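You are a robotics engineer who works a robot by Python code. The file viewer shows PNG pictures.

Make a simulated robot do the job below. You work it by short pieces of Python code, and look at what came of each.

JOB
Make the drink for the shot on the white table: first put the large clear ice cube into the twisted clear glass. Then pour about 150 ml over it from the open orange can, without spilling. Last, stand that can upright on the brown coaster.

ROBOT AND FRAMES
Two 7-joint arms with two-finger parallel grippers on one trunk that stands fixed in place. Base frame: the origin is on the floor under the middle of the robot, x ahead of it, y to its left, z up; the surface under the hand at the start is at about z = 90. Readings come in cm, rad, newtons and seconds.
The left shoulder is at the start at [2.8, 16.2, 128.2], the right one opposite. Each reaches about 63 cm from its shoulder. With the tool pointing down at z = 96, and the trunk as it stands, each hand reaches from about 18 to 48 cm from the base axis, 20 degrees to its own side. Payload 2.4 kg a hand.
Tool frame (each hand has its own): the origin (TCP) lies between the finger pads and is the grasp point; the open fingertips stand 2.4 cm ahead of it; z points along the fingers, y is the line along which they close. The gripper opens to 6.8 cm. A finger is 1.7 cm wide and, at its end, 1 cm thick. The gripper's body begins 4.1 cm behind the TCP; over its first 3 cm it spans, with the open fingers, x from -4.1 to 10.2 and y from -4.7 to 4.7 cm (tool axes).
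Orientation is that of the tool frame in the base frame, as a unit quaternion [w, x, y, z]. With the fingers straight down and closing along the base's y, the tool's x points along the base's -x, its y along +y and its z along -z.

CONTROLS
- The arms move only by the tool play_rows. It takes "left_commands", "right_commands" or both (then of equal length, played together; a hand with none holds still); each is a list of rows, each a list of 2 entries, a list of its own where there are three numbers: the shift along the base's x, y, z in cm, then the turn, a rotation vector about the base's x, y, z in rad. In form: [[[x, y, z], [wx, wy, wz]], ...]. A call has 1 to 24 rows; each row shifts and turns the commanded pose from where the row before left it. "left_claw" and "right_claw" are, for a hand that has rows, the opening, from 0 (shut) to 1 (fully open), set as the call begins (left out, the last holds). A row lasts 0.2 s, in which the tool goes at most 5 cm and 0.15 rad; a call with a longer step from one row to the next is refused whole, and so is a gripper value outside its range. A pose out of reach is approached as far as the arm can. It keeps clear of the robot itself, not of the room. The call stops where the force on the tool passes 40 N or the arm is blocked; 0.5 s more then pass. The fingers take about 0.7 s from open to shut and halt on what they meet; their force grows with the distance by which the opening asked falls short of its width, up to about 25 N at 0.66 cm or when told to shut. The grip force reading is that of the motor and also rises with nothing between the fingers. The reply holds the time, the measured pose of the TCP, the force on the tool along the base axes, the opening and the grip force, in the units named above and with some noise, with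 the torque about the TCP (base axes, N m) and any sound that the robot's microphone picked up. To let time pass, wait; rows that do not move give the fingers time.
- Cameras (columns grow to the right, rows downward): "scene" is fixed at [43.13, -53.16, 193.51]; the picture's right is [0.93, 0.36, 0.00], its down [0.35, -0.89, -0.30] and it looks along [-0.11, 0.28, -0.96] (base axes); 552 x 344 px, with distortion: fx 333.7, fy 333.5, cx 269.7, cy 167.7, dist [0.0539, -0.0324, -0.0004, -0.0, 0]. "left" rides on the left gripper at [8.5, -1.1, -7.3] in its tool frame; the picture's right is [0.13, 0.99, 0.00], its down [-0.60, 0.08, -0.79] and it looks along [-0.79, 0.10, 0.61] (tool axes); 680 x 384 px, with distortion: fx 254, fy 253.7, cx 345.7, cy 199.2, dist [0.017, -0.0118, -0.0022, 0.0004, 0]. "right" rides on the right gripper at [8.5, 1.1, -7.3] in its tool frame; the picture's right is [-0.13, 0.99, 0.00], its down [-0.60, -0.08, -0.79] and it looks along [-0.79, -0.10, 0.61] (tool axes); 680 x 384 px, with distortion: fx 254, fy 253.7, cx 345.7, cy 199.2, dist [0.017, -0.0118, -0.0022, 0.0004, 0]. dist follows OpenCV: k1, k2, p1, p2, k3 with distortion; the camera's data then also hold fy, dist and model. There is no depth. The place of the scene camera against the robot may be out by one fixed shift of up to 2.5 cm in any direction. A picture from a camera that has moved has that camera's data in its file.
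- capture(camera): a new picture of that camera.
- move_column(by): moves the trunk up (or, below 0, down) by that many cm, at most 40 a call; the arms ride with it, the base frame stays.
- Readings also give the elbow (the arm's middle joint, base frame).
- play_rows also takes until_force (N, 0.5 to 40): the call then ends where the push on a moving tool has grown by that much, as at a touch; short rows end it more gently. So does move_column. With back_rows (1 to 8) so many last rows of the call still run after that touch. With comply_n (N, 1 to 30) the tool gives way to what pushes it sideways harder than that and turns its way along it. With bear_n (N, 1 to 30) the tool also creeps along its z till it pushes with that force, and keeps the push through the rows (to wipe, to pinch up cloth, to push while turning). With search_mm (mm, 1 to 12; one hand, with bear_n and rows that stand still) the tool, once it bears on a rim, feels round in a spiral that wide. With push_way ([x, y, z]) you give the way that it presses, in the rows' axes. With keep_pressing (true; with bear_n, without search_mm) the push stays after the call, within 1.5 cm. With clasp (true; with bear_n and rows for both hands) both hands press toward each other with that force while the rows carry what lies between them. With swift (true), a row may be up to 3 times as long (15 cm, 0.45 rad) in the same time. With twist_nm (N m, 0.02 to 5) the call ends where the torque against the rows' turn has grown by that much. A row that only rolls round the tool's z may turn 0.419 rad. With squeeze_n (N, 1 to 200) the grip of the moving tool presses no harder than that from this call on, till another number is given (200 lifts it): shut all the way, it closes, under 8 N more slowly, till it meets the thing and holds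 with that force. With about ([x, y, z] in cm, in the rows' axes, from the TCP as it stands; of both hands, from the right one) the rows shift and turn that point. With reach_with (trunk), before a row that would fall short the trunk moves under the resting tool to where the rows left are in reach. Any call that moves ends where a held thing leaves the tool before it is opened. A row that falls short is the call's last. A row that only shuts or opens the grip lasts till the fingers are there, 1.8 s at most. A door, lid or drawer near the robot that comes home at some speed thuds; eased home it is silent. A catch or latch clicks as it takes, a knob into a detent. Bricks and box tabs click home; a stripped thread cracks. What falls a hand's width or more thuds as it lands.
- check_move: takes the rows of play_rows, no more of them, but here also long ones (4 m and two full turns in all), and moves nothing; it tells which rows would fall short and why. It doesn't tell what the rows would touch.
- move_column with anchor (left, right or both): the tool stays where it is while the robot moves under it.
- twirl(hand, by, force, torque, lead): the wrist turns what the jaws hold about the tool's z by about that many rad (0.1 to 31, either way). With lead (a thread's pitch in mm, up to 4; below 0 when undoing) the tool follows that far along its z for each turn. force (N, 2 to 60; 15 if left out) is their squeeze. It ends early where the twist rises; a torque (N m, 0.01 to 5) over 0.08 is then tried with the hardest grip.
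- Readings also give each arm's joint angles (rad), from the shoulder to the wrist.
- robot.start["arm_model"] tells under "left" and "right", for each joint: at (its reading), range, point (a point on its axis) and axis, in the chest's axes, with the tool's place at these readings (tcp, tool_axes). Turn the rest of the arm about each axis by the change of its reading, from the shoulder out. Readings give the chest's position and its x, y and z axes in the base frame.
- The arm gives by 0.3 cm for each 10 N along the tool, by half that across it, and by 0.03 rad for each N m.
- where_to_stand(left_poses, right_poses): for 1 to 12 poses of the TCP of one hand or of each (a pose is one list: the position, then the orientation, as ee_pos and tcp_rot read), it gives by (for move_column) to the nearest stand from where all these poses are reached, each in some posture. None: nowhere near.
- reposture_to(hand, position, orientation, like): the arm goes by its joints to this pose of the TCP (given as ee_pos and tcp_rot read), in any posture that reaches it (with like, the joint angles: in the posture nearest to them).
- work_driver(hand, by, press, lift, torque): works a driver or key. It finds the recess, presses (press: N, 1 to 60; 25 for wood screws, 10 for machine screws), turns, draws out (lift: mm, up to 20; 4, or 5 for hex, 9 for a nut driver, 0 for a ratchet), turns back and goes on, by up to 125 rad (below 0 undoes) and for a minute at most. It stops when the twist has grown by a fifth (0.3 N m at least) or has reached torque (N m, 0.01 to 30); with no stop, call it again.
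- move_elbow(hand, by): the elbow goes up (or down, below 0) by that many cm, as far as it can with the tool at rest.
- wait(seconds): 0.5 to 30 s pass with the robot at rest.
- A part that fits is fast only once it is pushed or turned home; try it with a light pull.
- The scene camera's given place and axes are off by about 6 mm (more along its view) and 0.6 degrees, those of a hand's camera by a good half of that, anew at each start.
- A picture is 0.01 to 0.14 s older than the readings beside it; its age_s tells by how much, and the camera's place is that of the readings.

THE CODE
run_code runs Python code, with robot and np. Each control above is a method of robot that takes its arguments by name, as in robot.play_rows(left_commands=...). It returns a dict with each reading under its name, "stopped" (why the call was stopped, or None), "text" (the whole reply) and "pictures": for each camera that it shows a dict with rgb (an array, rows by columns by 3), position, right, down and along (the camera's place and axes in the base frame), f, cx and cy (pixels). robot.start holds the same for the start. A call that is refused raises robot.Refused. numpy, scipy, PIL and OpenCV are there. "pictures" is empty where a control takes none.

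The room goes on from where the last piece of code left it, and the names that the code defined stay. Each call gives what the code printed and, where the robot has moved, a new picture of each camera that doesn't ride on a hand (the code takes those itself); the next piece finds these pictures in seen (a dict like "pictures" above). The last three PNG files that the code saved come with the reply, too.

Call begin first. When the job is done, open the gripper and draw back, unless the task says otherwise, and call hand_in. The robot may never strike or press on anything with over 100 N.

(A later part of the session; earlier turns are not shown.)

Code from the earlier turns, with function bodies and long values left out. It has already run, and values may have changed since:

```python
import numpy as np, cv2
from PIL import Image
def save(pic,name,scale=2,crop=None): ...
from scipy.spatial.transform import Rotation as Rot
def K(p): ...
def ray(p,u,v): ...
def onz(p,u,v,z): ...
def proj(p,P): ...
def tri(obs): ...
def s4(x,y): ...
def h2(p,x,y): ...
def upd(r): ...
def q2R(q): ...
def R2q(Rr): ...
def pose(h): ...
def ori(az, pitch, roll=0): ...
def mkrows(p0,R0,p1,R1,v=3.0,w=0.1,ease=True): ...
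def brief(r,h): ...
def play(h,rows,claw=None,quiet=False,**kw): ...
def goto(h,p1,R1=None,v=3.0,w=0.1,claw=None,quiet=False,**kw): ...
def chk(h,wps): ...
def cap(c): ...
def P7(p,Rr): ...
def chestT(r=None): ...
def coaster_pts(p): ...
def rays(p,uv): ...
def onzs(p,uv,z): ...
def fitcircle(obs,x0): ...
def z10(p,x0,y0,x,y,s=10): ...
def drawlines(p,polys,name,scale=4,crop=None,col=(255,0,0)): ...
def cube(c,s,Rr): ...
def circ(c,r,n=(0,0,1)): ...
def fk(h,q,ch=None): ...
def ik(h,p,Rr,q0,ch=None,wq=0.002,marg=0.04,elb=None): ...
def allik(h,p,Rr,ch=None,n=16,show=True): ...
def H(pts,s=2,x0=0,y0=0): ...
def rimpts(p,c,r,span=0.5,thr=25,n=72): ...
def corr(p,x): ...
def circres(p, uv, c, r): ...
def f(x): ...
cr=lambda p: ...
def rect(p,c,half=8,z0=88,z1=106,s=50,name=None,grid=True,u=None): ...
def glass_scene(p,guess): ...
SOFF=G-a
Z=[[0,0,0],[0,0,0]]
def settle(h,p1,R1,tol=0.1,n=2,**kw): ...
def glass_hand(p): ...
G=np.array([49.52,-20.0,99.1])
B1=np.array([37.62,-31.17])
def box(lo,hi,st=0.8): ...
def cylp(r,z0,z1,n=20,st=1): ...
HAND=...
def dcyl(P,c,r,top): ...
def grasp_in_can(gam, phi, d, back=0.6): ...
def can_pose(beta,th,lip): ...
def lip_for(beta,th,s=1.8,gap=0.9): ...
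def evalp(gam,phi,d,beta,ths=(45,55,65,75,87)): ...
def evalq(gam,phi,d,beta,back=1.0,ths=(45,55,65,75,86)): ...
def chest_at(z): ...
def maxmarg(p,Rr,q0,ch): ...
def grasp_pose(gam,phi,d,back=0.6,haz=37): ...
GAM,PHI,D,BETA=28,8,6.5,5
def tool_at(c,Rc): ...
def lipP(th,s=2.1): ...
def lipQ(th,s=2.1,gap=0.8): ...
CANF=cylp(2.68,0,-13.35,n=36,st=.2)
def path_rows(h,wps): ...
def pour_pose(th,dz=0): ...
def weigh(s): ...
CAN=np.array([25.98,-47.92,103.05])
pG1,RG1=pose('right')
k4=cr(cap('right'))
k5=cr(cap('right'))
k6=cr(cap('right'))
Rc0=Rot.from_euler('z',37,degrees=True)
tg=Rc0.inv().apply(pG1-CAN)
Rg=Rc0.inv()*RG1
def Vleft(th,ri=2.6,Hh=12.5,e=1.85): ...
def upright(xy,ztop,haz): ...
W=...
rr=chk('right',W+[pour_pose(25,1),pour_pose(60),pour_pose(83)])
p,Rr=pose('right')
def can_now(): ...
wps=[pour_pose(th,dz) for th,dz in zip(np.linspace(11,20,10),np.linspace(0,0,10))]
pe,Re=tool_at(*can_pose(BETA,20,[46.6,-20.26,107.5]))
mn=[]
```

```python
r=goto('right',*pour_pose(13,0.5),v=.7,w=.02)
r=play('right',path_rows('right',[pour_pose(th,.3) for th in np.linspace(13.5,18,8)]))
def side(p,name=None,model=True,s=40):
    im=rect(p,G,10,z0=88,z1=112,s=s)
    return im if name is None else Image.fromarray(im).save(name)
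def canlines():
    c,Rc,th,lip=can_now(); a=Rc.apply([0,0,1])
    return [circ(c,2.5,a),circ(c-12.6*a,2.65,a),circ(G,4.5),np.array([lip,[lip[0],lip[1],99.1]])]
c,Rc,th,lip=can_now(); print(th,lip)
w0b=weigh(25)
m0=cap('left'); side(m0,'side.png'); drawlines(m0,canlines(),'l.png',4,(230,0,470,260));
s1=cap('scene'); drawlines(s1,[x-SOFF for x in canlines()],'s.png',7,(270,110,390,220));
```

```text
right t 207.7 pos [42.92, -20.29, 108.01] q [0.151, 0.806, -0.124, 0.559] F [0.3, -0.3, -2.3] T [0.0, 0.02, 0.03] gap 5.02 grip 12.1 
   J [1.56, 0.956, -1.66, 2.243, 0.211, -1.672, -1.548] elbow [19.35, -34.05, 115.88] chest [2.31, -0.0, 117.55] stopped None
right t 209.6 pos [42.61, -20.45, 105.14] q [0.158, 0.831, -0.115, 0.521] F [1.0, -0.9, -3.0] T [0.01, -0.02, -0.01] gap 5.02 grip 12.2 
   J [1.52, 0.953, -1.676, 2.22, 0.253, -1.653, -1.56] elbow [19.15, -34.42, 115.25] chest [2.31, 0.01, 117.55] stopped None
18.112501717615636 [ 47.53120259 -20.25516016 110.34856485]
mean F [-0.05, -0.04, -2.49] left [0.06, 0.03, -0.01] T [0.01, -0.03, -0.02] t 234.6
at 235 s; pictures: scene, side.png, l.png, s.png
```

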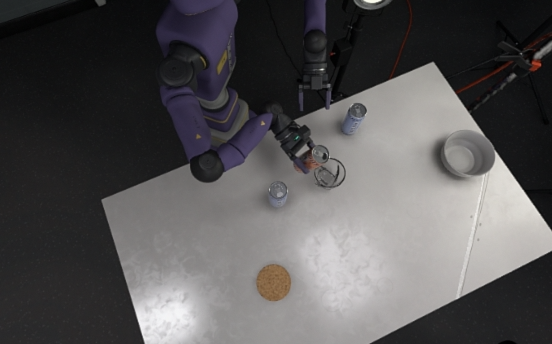

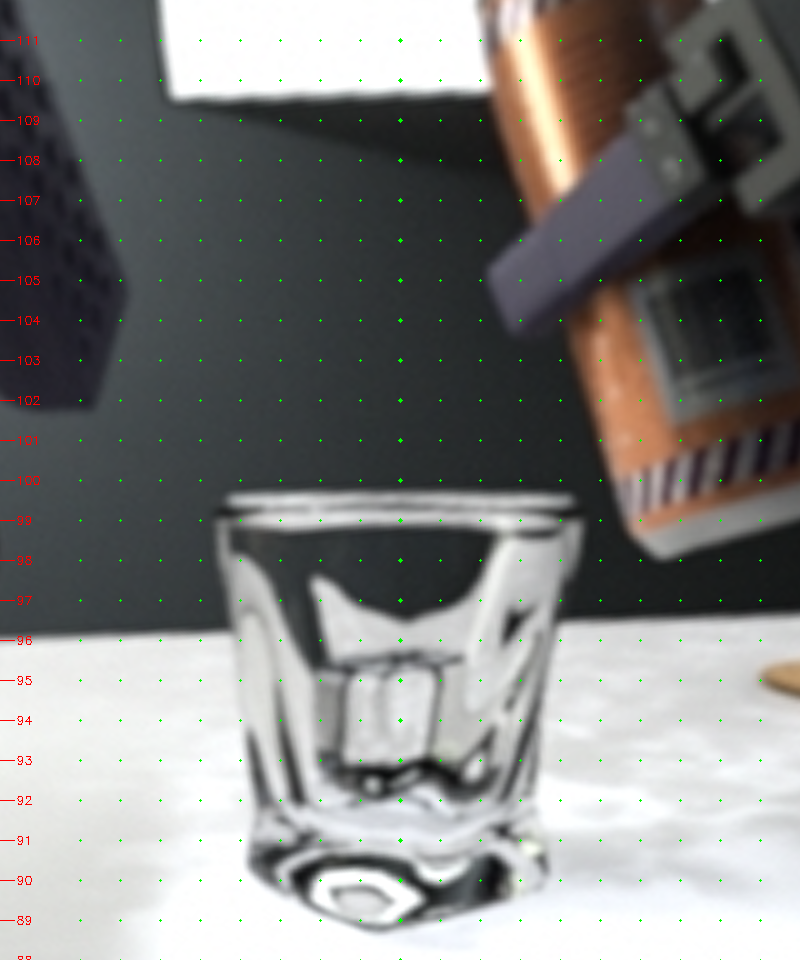

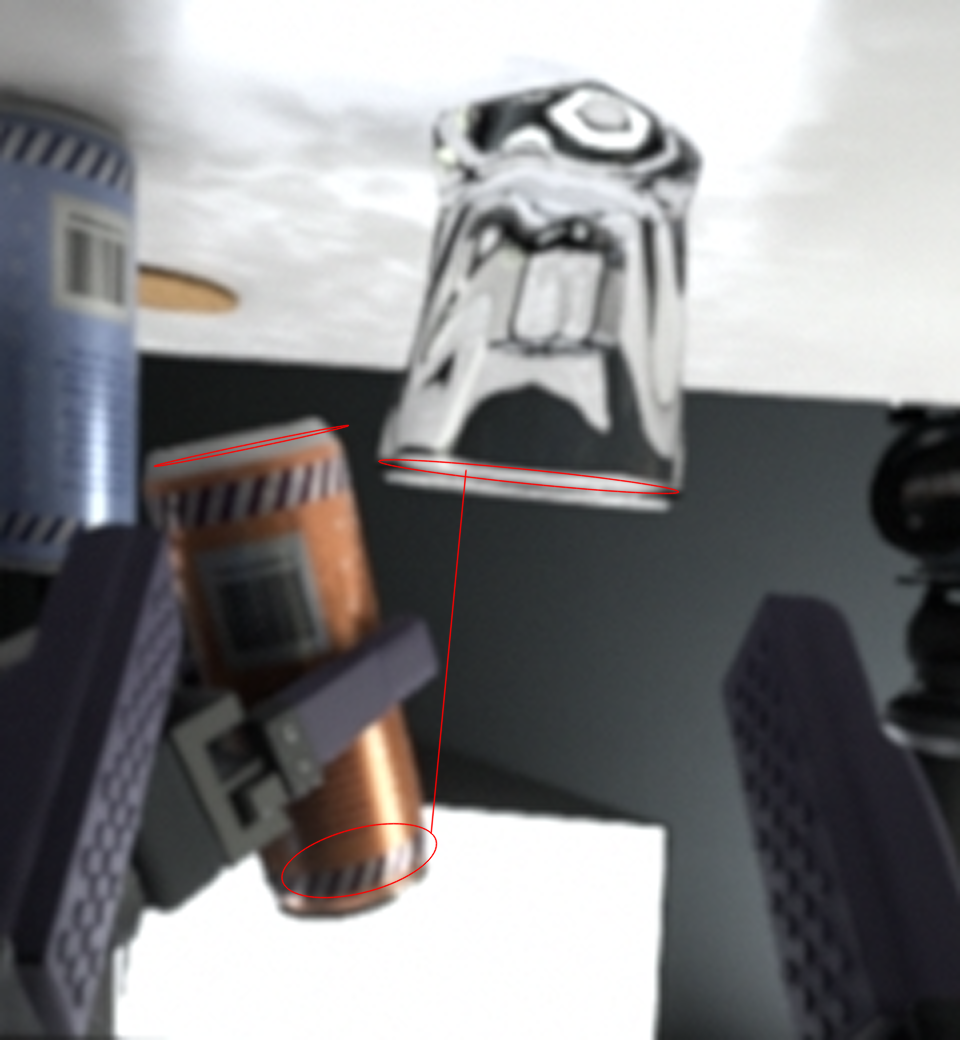

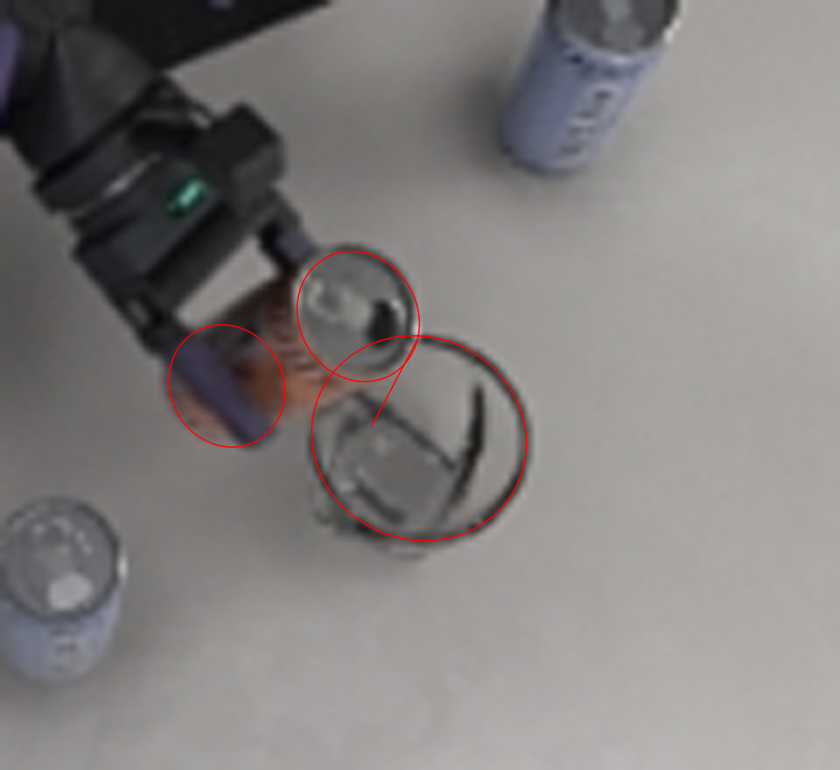

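```python
def pour_pose(th,dz=0,s=1.9): return tool_at(*can_pose(BETA,th,lipQ(th,s,0.75)+[0,0,dz]))
ths=list(np.arange(20,56,3.0))+[55.5,58,60,62,63.3,64]
fw=[pour_pose(t) for t in ths]; bk=[pour_pose(t) for t in (61,57,53,50,49)]
print([round(can_pose(BETA,t,lipQ(t,1.9,.75))[0][2],1) for t in ths[::3]])
rows=path_rows('right',fw); print(max(np.linalg.norm(x[0]) for x in rows),len(rows))
gs=glass_scene(cap('scene'),G)[0]+SOFF; print(gs)
assert np.linalg.norm(gs-G)<0.5
r=play('right',rows,quiet=True); t0=r['time']
fr=[cap('left')]; sr=cap('scene')
r=upd(robot.wait(seconds=0.8)); fr.append(cap('left')); print(can_now()[2:],r['right_mean force'],r['time']-t0)
r=play('right',path_rows('right',bk)); print(r['text'][-300:])
w1=weigh(15); fr.append(cap('left')); print('poured ml ~',(w1+2.495)/9.81*1000)
Image.fromarray(np.hstack([rect(f_,G,8,z0=88,z1=108,s=40) for f_ in fr])).save('side.png')
Image.fromarray(np.hstack([drawlines(x,[],None,6,(270,110,390,220)) for x in (sr,cap('scene'))])).save('s.png')
save(cap('right'),'r.png')
```

```text
[np.float64(110.5), np.float64(107.5), np.float64(105.9), np.float64(105.0), np.float64(104.4), np.float64(104.1)]
1.2045690226654293 18
[ 49.55005985 -20.01425136  99.1       ]
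(np.float64(63.9227826252425), array([ 47.51742958, -20.11865818, 101.85547726])) [-0.33, 0.12, -2.29] 1.5
right t 242.1 pos [40.63, -20.68, 100.95] q [0.204, 0.935, -0.058, 0.286] F [-0.7, -0.1, -2.1] T [0.02, -0.01, 0.0] gap 5.02 grip 11.9 
   J [1.573, 0.876, -1.644, 2.053, 0.785, -1.691, -1.845] elbow [20.89, -32.85, 115.51] chest [2.36, -0.19, 117.33] stopped None
2.053, 0.785, -1.691, -1.845]
right_elbow: [20.89, -32.85, 115.51]
right joints allow a turn about the tool's z of: [5.411, -1.396]
trunk travel left (down, up): [-38.7, 46.3]
chest position: [2.36, -0.19, 117.33]
chest axes: [[0.9972, 0.0001, -0.0742], [0.0, 1.0, 0.0007], [0.0742, -0.0007, 0.9972]]
mean F [-0.06, -0.05, -2.17] left [0.01, -0.01, 0.0] T [-0.03, -0.08, -0.01] t 257.1
poured ml ~ 33.12945973496434
at 257 s; pictures: scene, side.png, s.png, r.png
```

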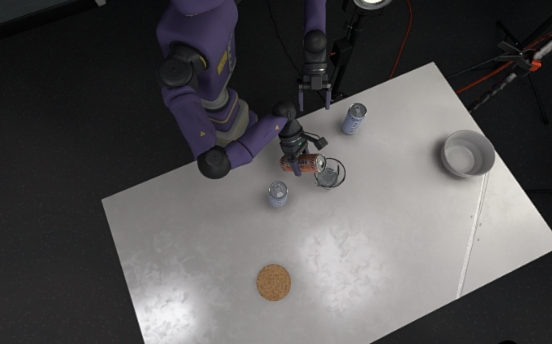

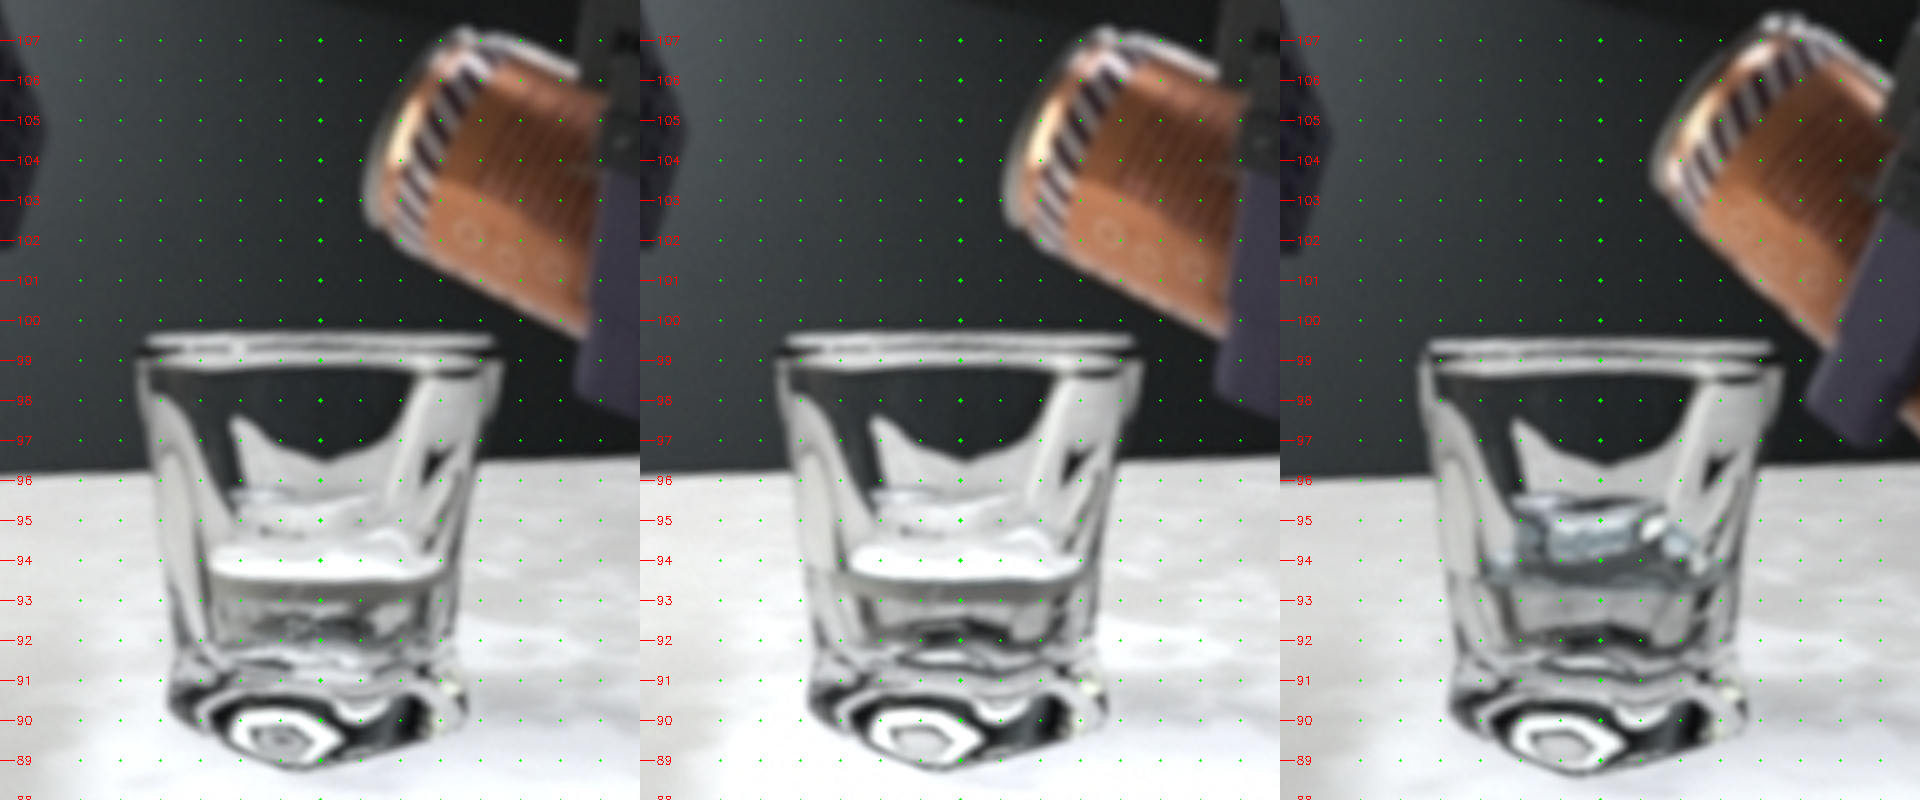

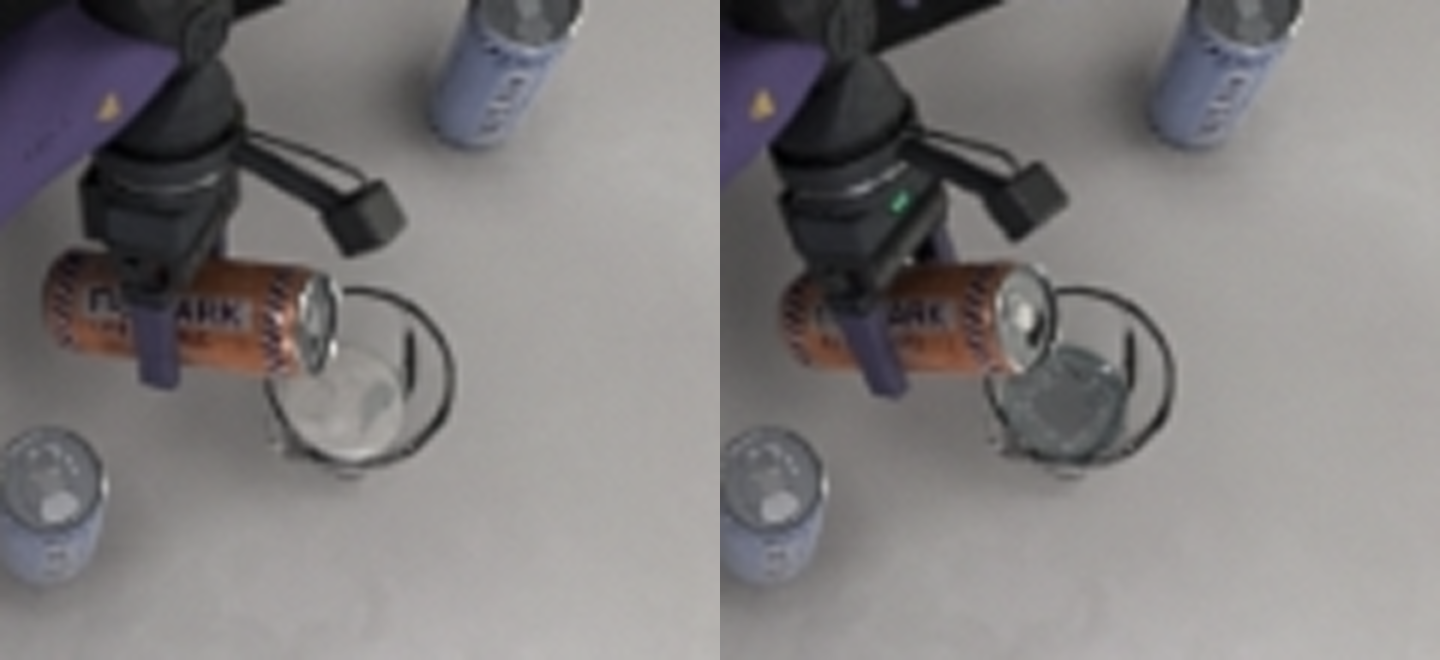

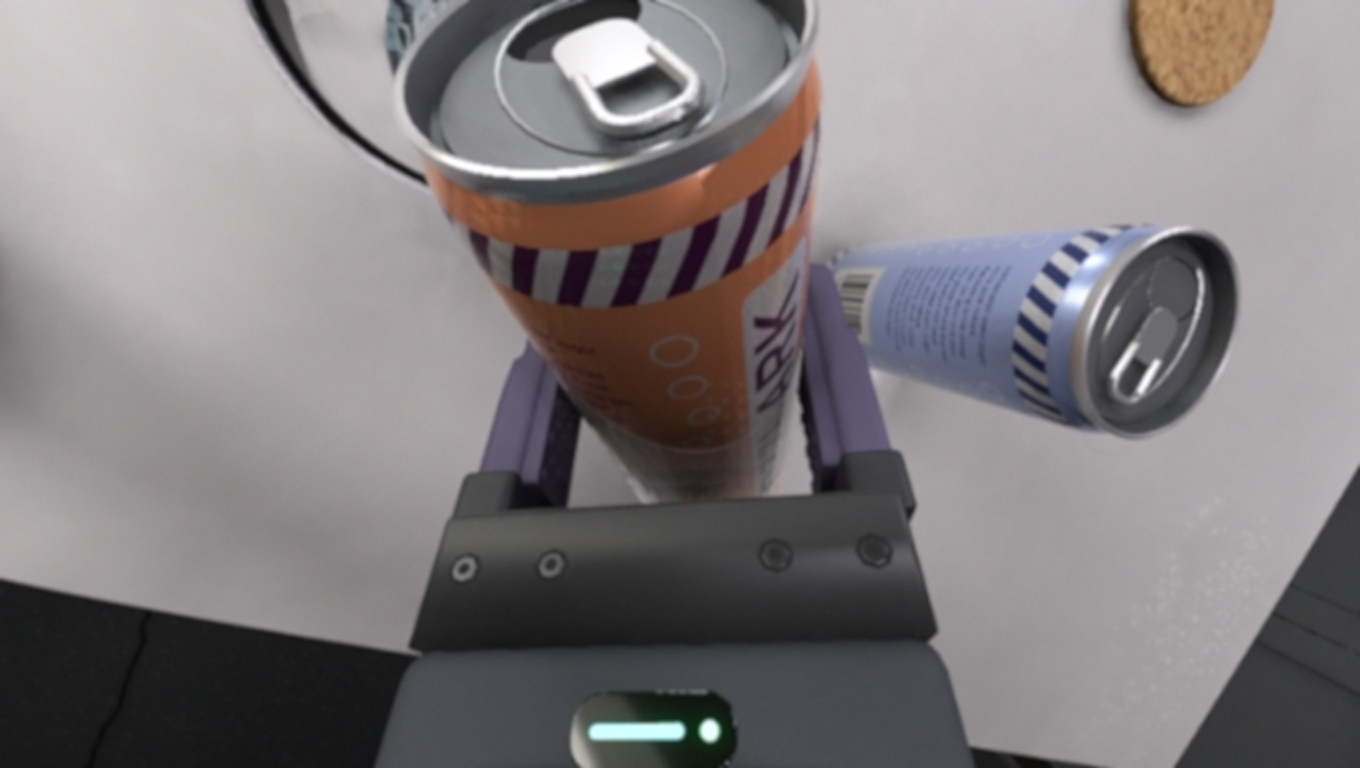

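```python
W0=-2.495
def stage(th_prev,th_to,rate=0.8,back=5,wt=15):
    th=can_now()[2]
    gs=glass_scene(cap('scene'),G)[0]+SOFF; print('glass',gs.round(2)); assert np.linalg.norm(gs-G)<0.5
    pre=list(np.linspace(th,th_prev,max(2,int(np.ceil((th_prev-th)/2))+1))[1:]) if th_prev>th+.3 else []
    ths=pre+list(np.linspace(th_prev,th_to,max(2,int(np.ceil((th_to-th_prev)/rate))+1))[1:])
    fw=[pour_pose(t) for t in ths]; bk=[pour_pose(th_to-back*k) for k in (.25,.6,.9,1)]
    r=play('right',path_rows('right',fw),quiet=True)
    fr=[cap('left')]; sr=cap('scene')
    r=upd(robot.wait(seconds=1.0)); fr.append(cap('left')); print('tilt, lip',can_now()[2:])
    r=play('right',path_rows('right',bk))
    w=weigh(wt); fr.append(cap('left')); print('poured g ~',(w-W0)/9.81*1000)
    Image.fromarray(np.hstack([rect(f_,G,8,z0=88,z1=108,s=40) for f_ in fr])).save('side.png')
    Image.fromarray(np.hstack([drawlines(x,[],None,6,(270,110,390,220)) for x in (sr,cap('scene'))])).save('s.png')
    save(cap('right'),'r.png')
    return w,fr
w2,fr2=stage(64,72)
```

```text
glass [ 49.55 -20.    99.1 ]
tilt, lip (np.float64(72.14536739427565), array([ 47.74879674, -19.90986858, 101.23916873]))
right t 264.0 pos [40.4, -20.68, 101.9] q [0.22, 0.966, -0.021, 0.132] F [0.3, 0.0, -2.1] T [0.02, -0.03, -0.01] gap 5.02 grip 11.6 
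   J [1.648, 0.782, -1.614, 1.831, 1.105, -1.787, -2.093] elbow [22.46, -31.1, 117.43] chest [2.38, -0.19, 117.41] stopped None
mean F [-0.01, 0.02, -1.78] left [0.0, 0.01, 0.02] T [0.03, -0.03, 0.0] t 279.0
poured g ~ 72.88481141692152
at 279 s; pictures: scene, side.png, s.png, r.png
```

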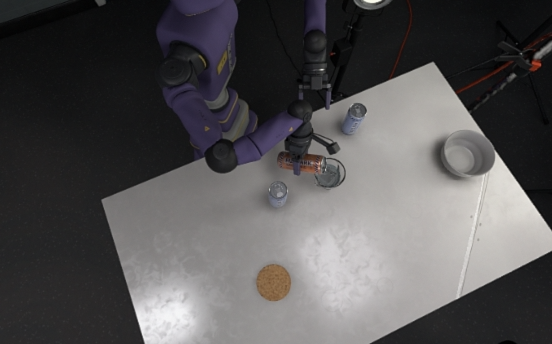

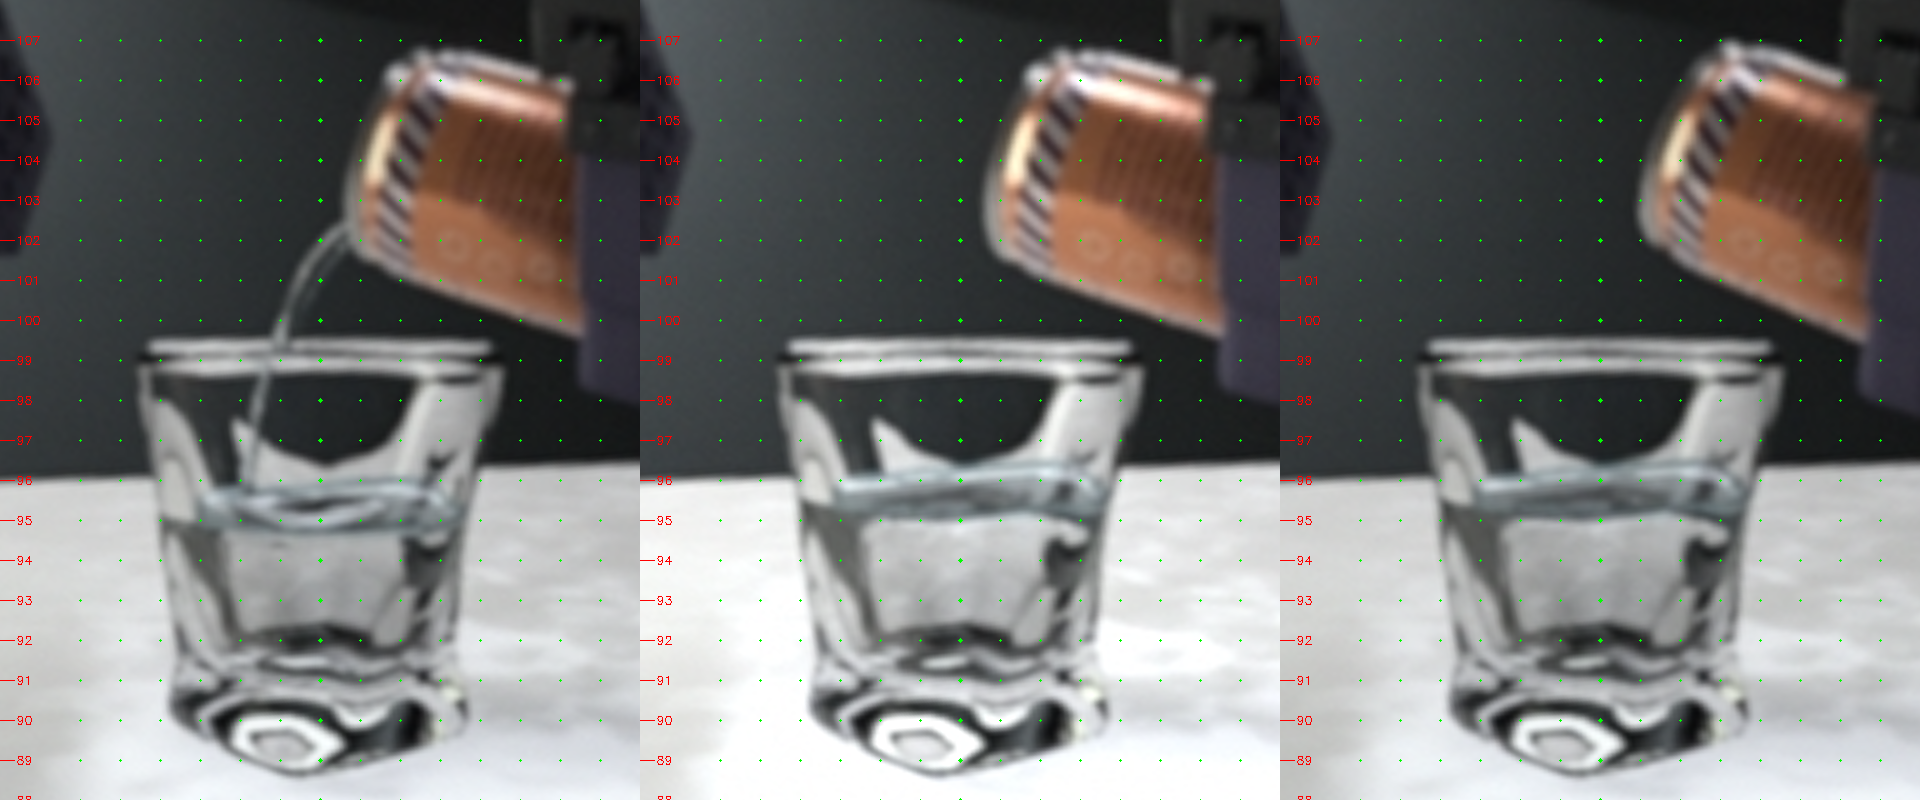

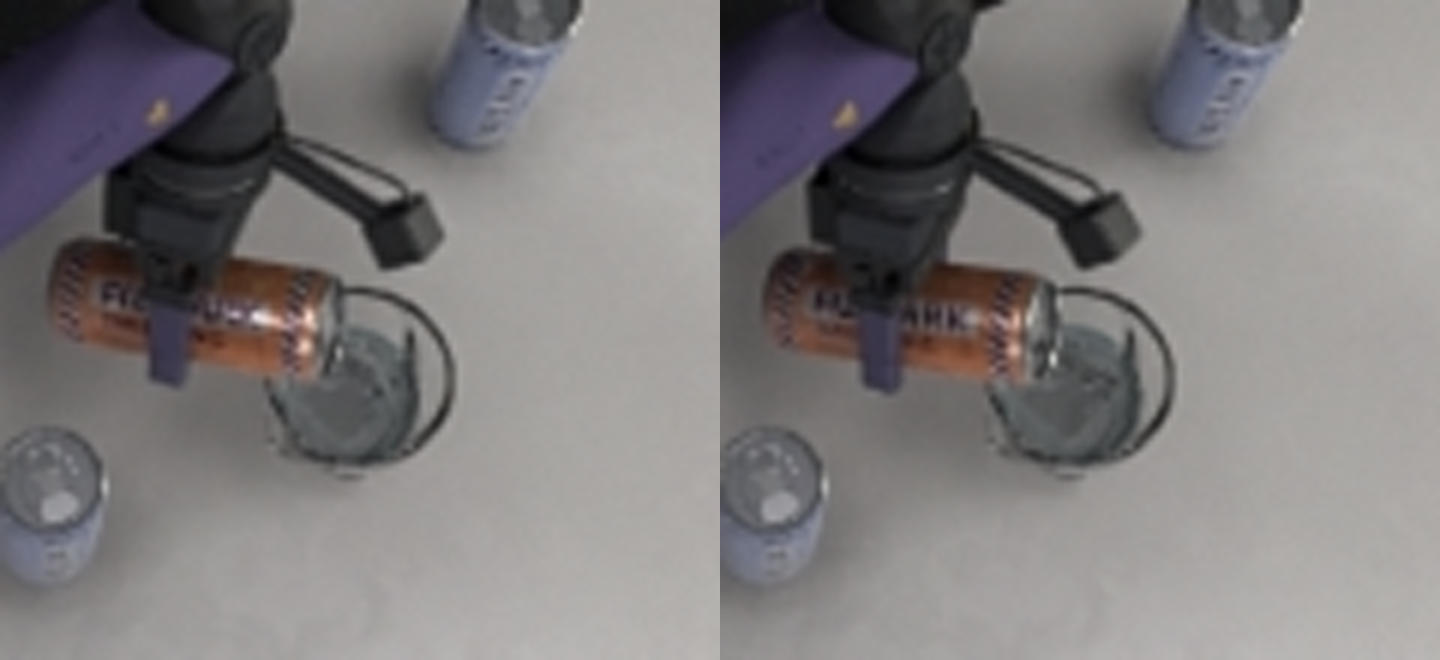

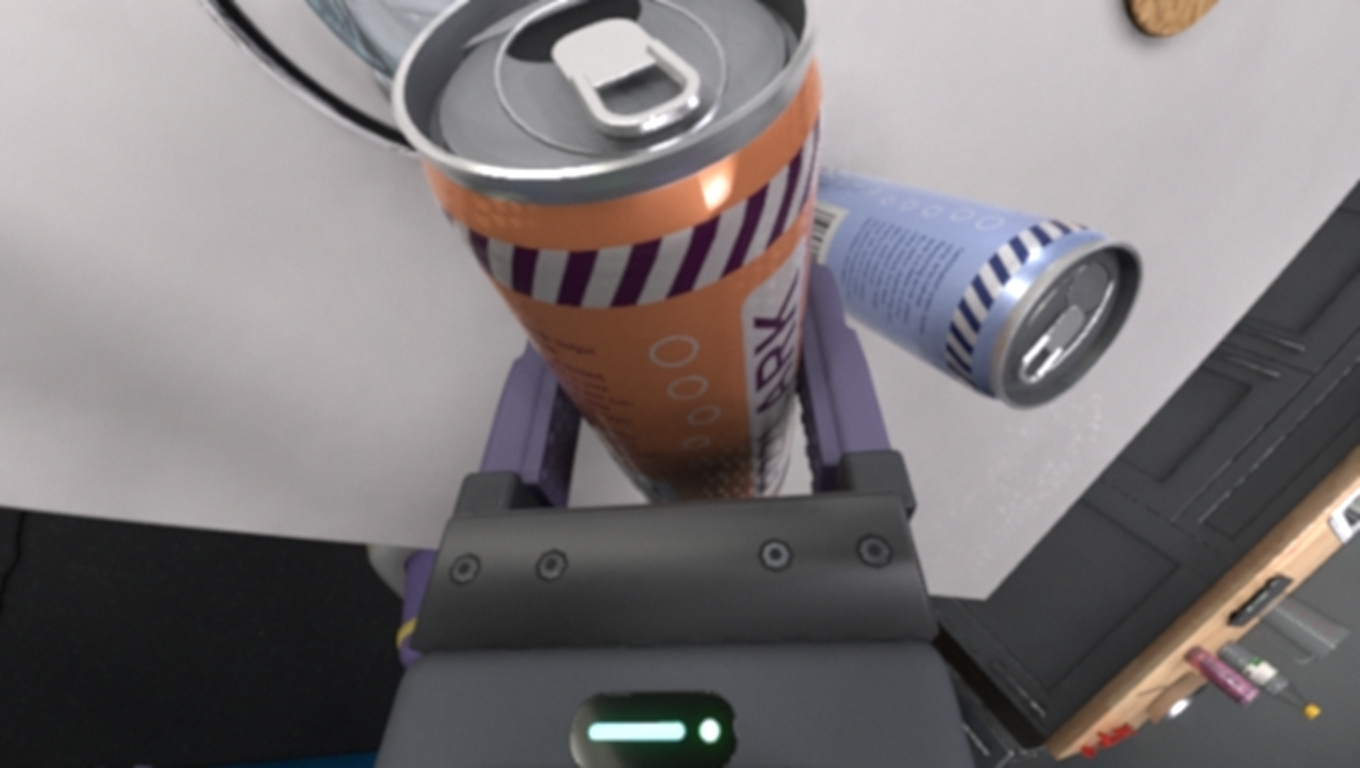

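```python
w3,fr3=stage(72,78,rate=0.5,back=4,wt=20)
```

```text
glass [ 49.56 -19.98  99.1 ]
tilt, lip (np.float64(77.95013978353963), array([ 47.64959094, -20.13944613, 101.10511857]))
right t 285.4 pos [40.61, -20.54, 102.35] q [0.229, 0.97, -0.007, 0.078] F [0.0, 1.5, -1.8] T [0.07, -0.04, 0.0] gap 5.02 grip 11.9 
   J [1.677, 0.724, -1.653, 1.717, 1.199, -1.808, -2.173] elbow [23.28, -29.76, 118.42] chest [2.26, -0.24, 118.02] stopped None
mean F [-0.01, 0.06, -1.34] left [0.02, -0.01, 0.02] T [0.02, 0.01, -0.01] t 305.4
poured g ~ 117.73700305810397
at 305 s; pictures: scene, side.png, s.png, r.png
```

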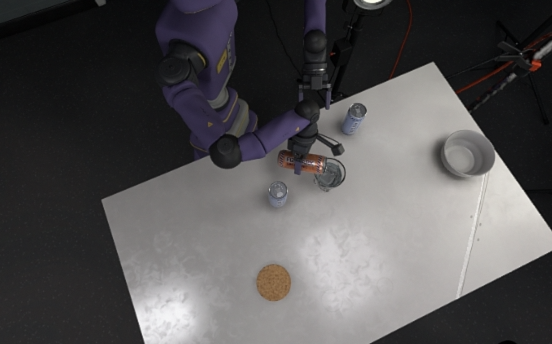

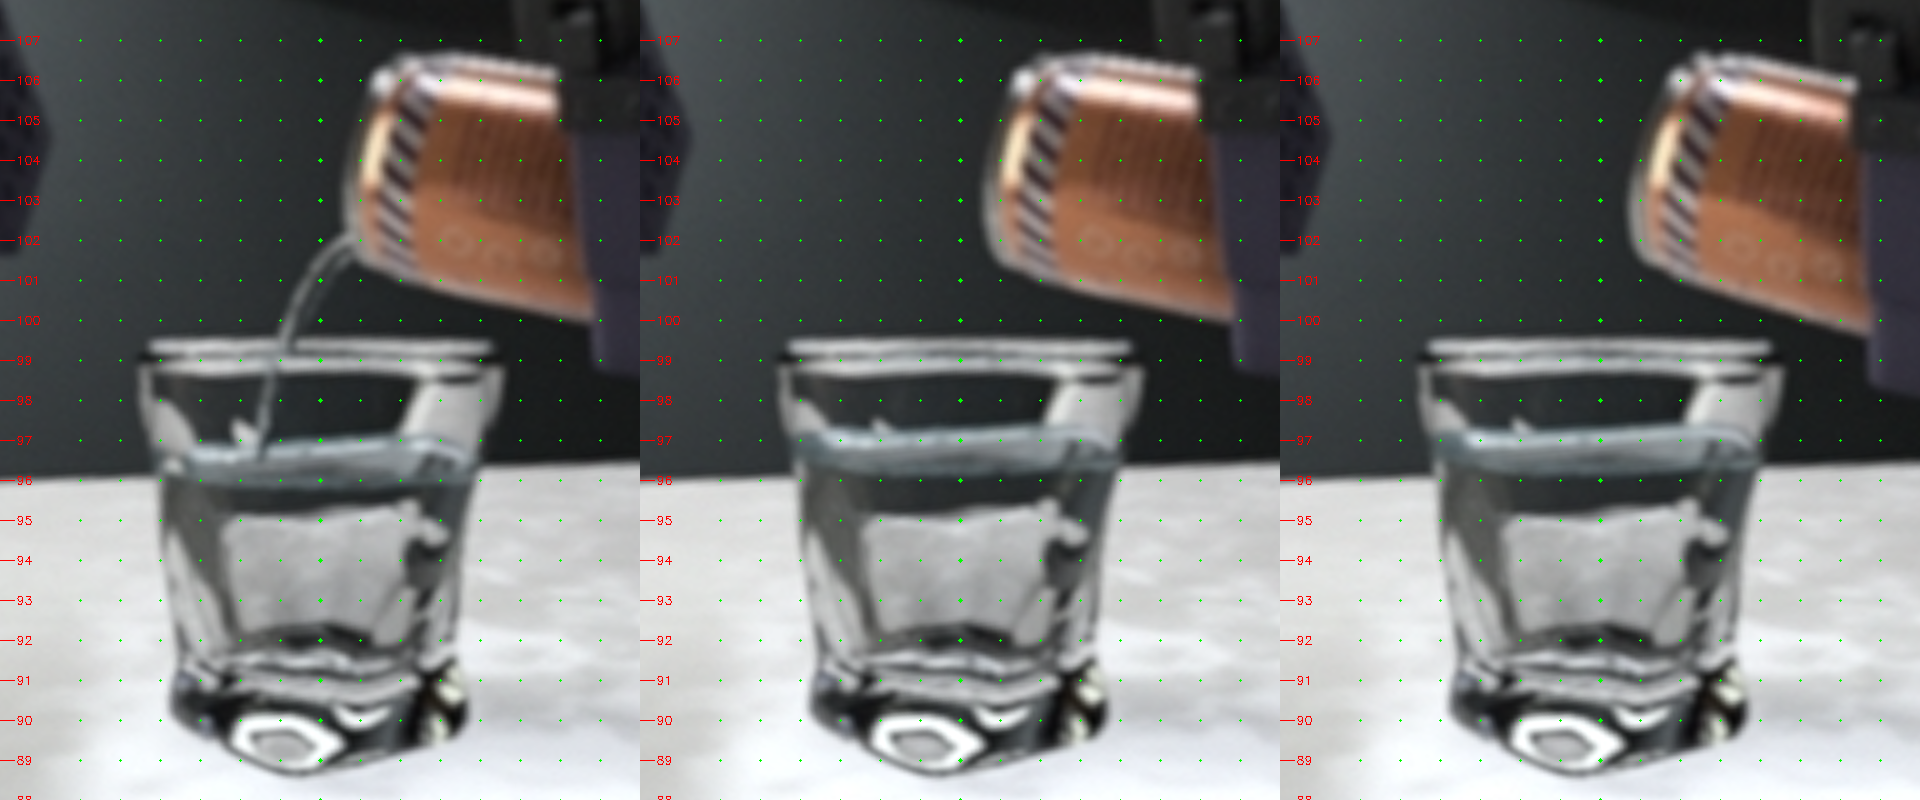

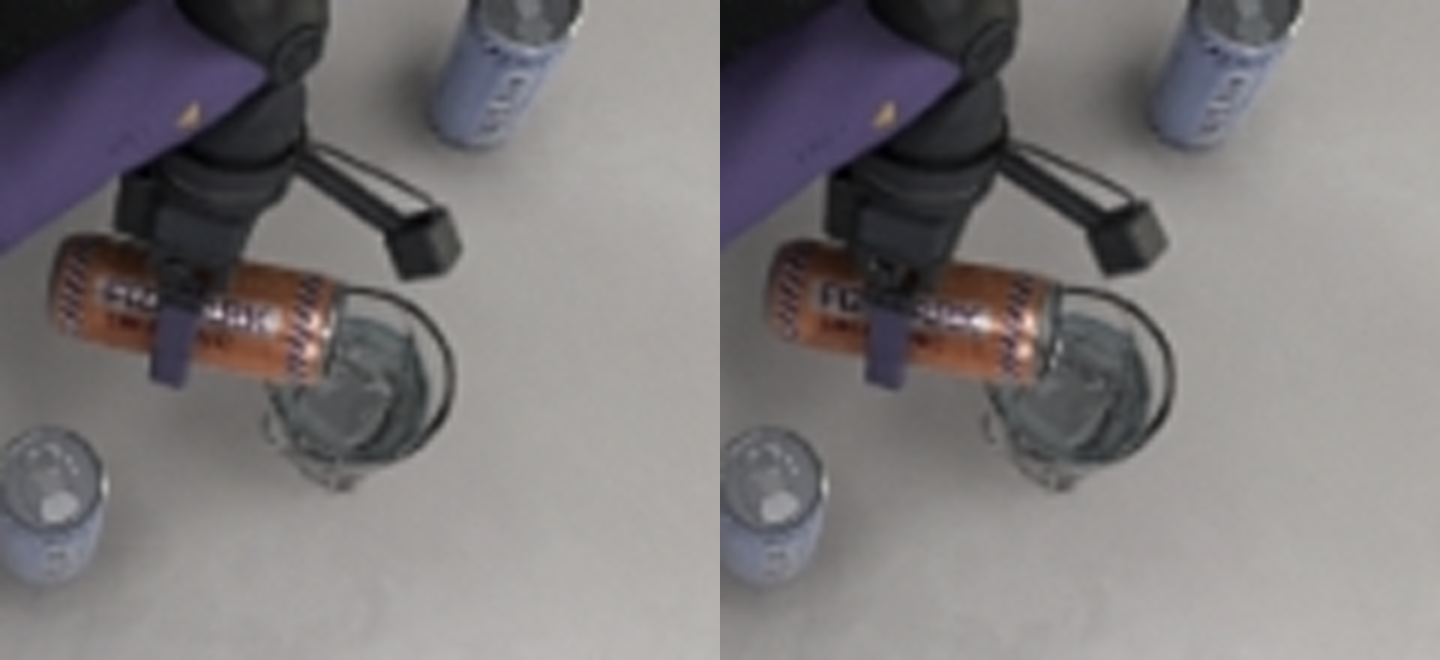

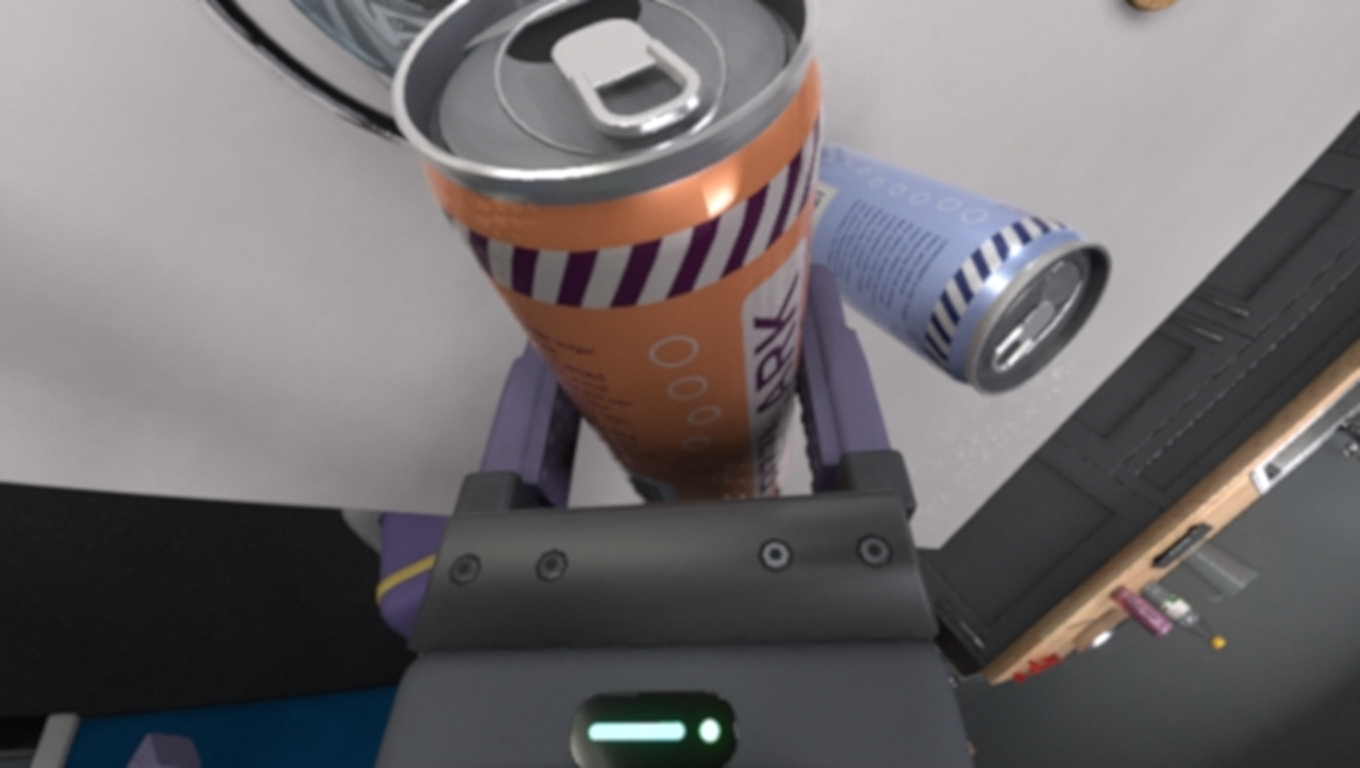

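```python
w4,fr4=stage(78,82.2,rate=0.4,back=5,wt=30)
```

```text
glass [ 49.59 -19.98  99.1 ]
tilt, lip (np.float64(82.0706604107036), array([ 47.66459787, -20.07407359, 100.85764598]))
right t 311.5 pos [40.64, -20.52, 102.44] q [0.232, 0.971, -0.001, 0.051] F [-0.6, -0.6, -1.9] T [0.02, -0.03, 0.01] gap 5.02 grip 11.7 
   J [1.737, 0.693, -1.742, 1.662, 1.279, -1.78, -2.199] elbow [23.9, -29.31, 119.78] chest [2.14, -0.07, 118.22] stopped None
mean F [-0.04, -0.02, -1.07] left [0.03, -0.02, -0.02] T [0.0, 0.02, -0.01] t 341.5
poured g ~ 145.2599388379205
at 342 s; pictures: scene, side.png, s.png, r.png
```

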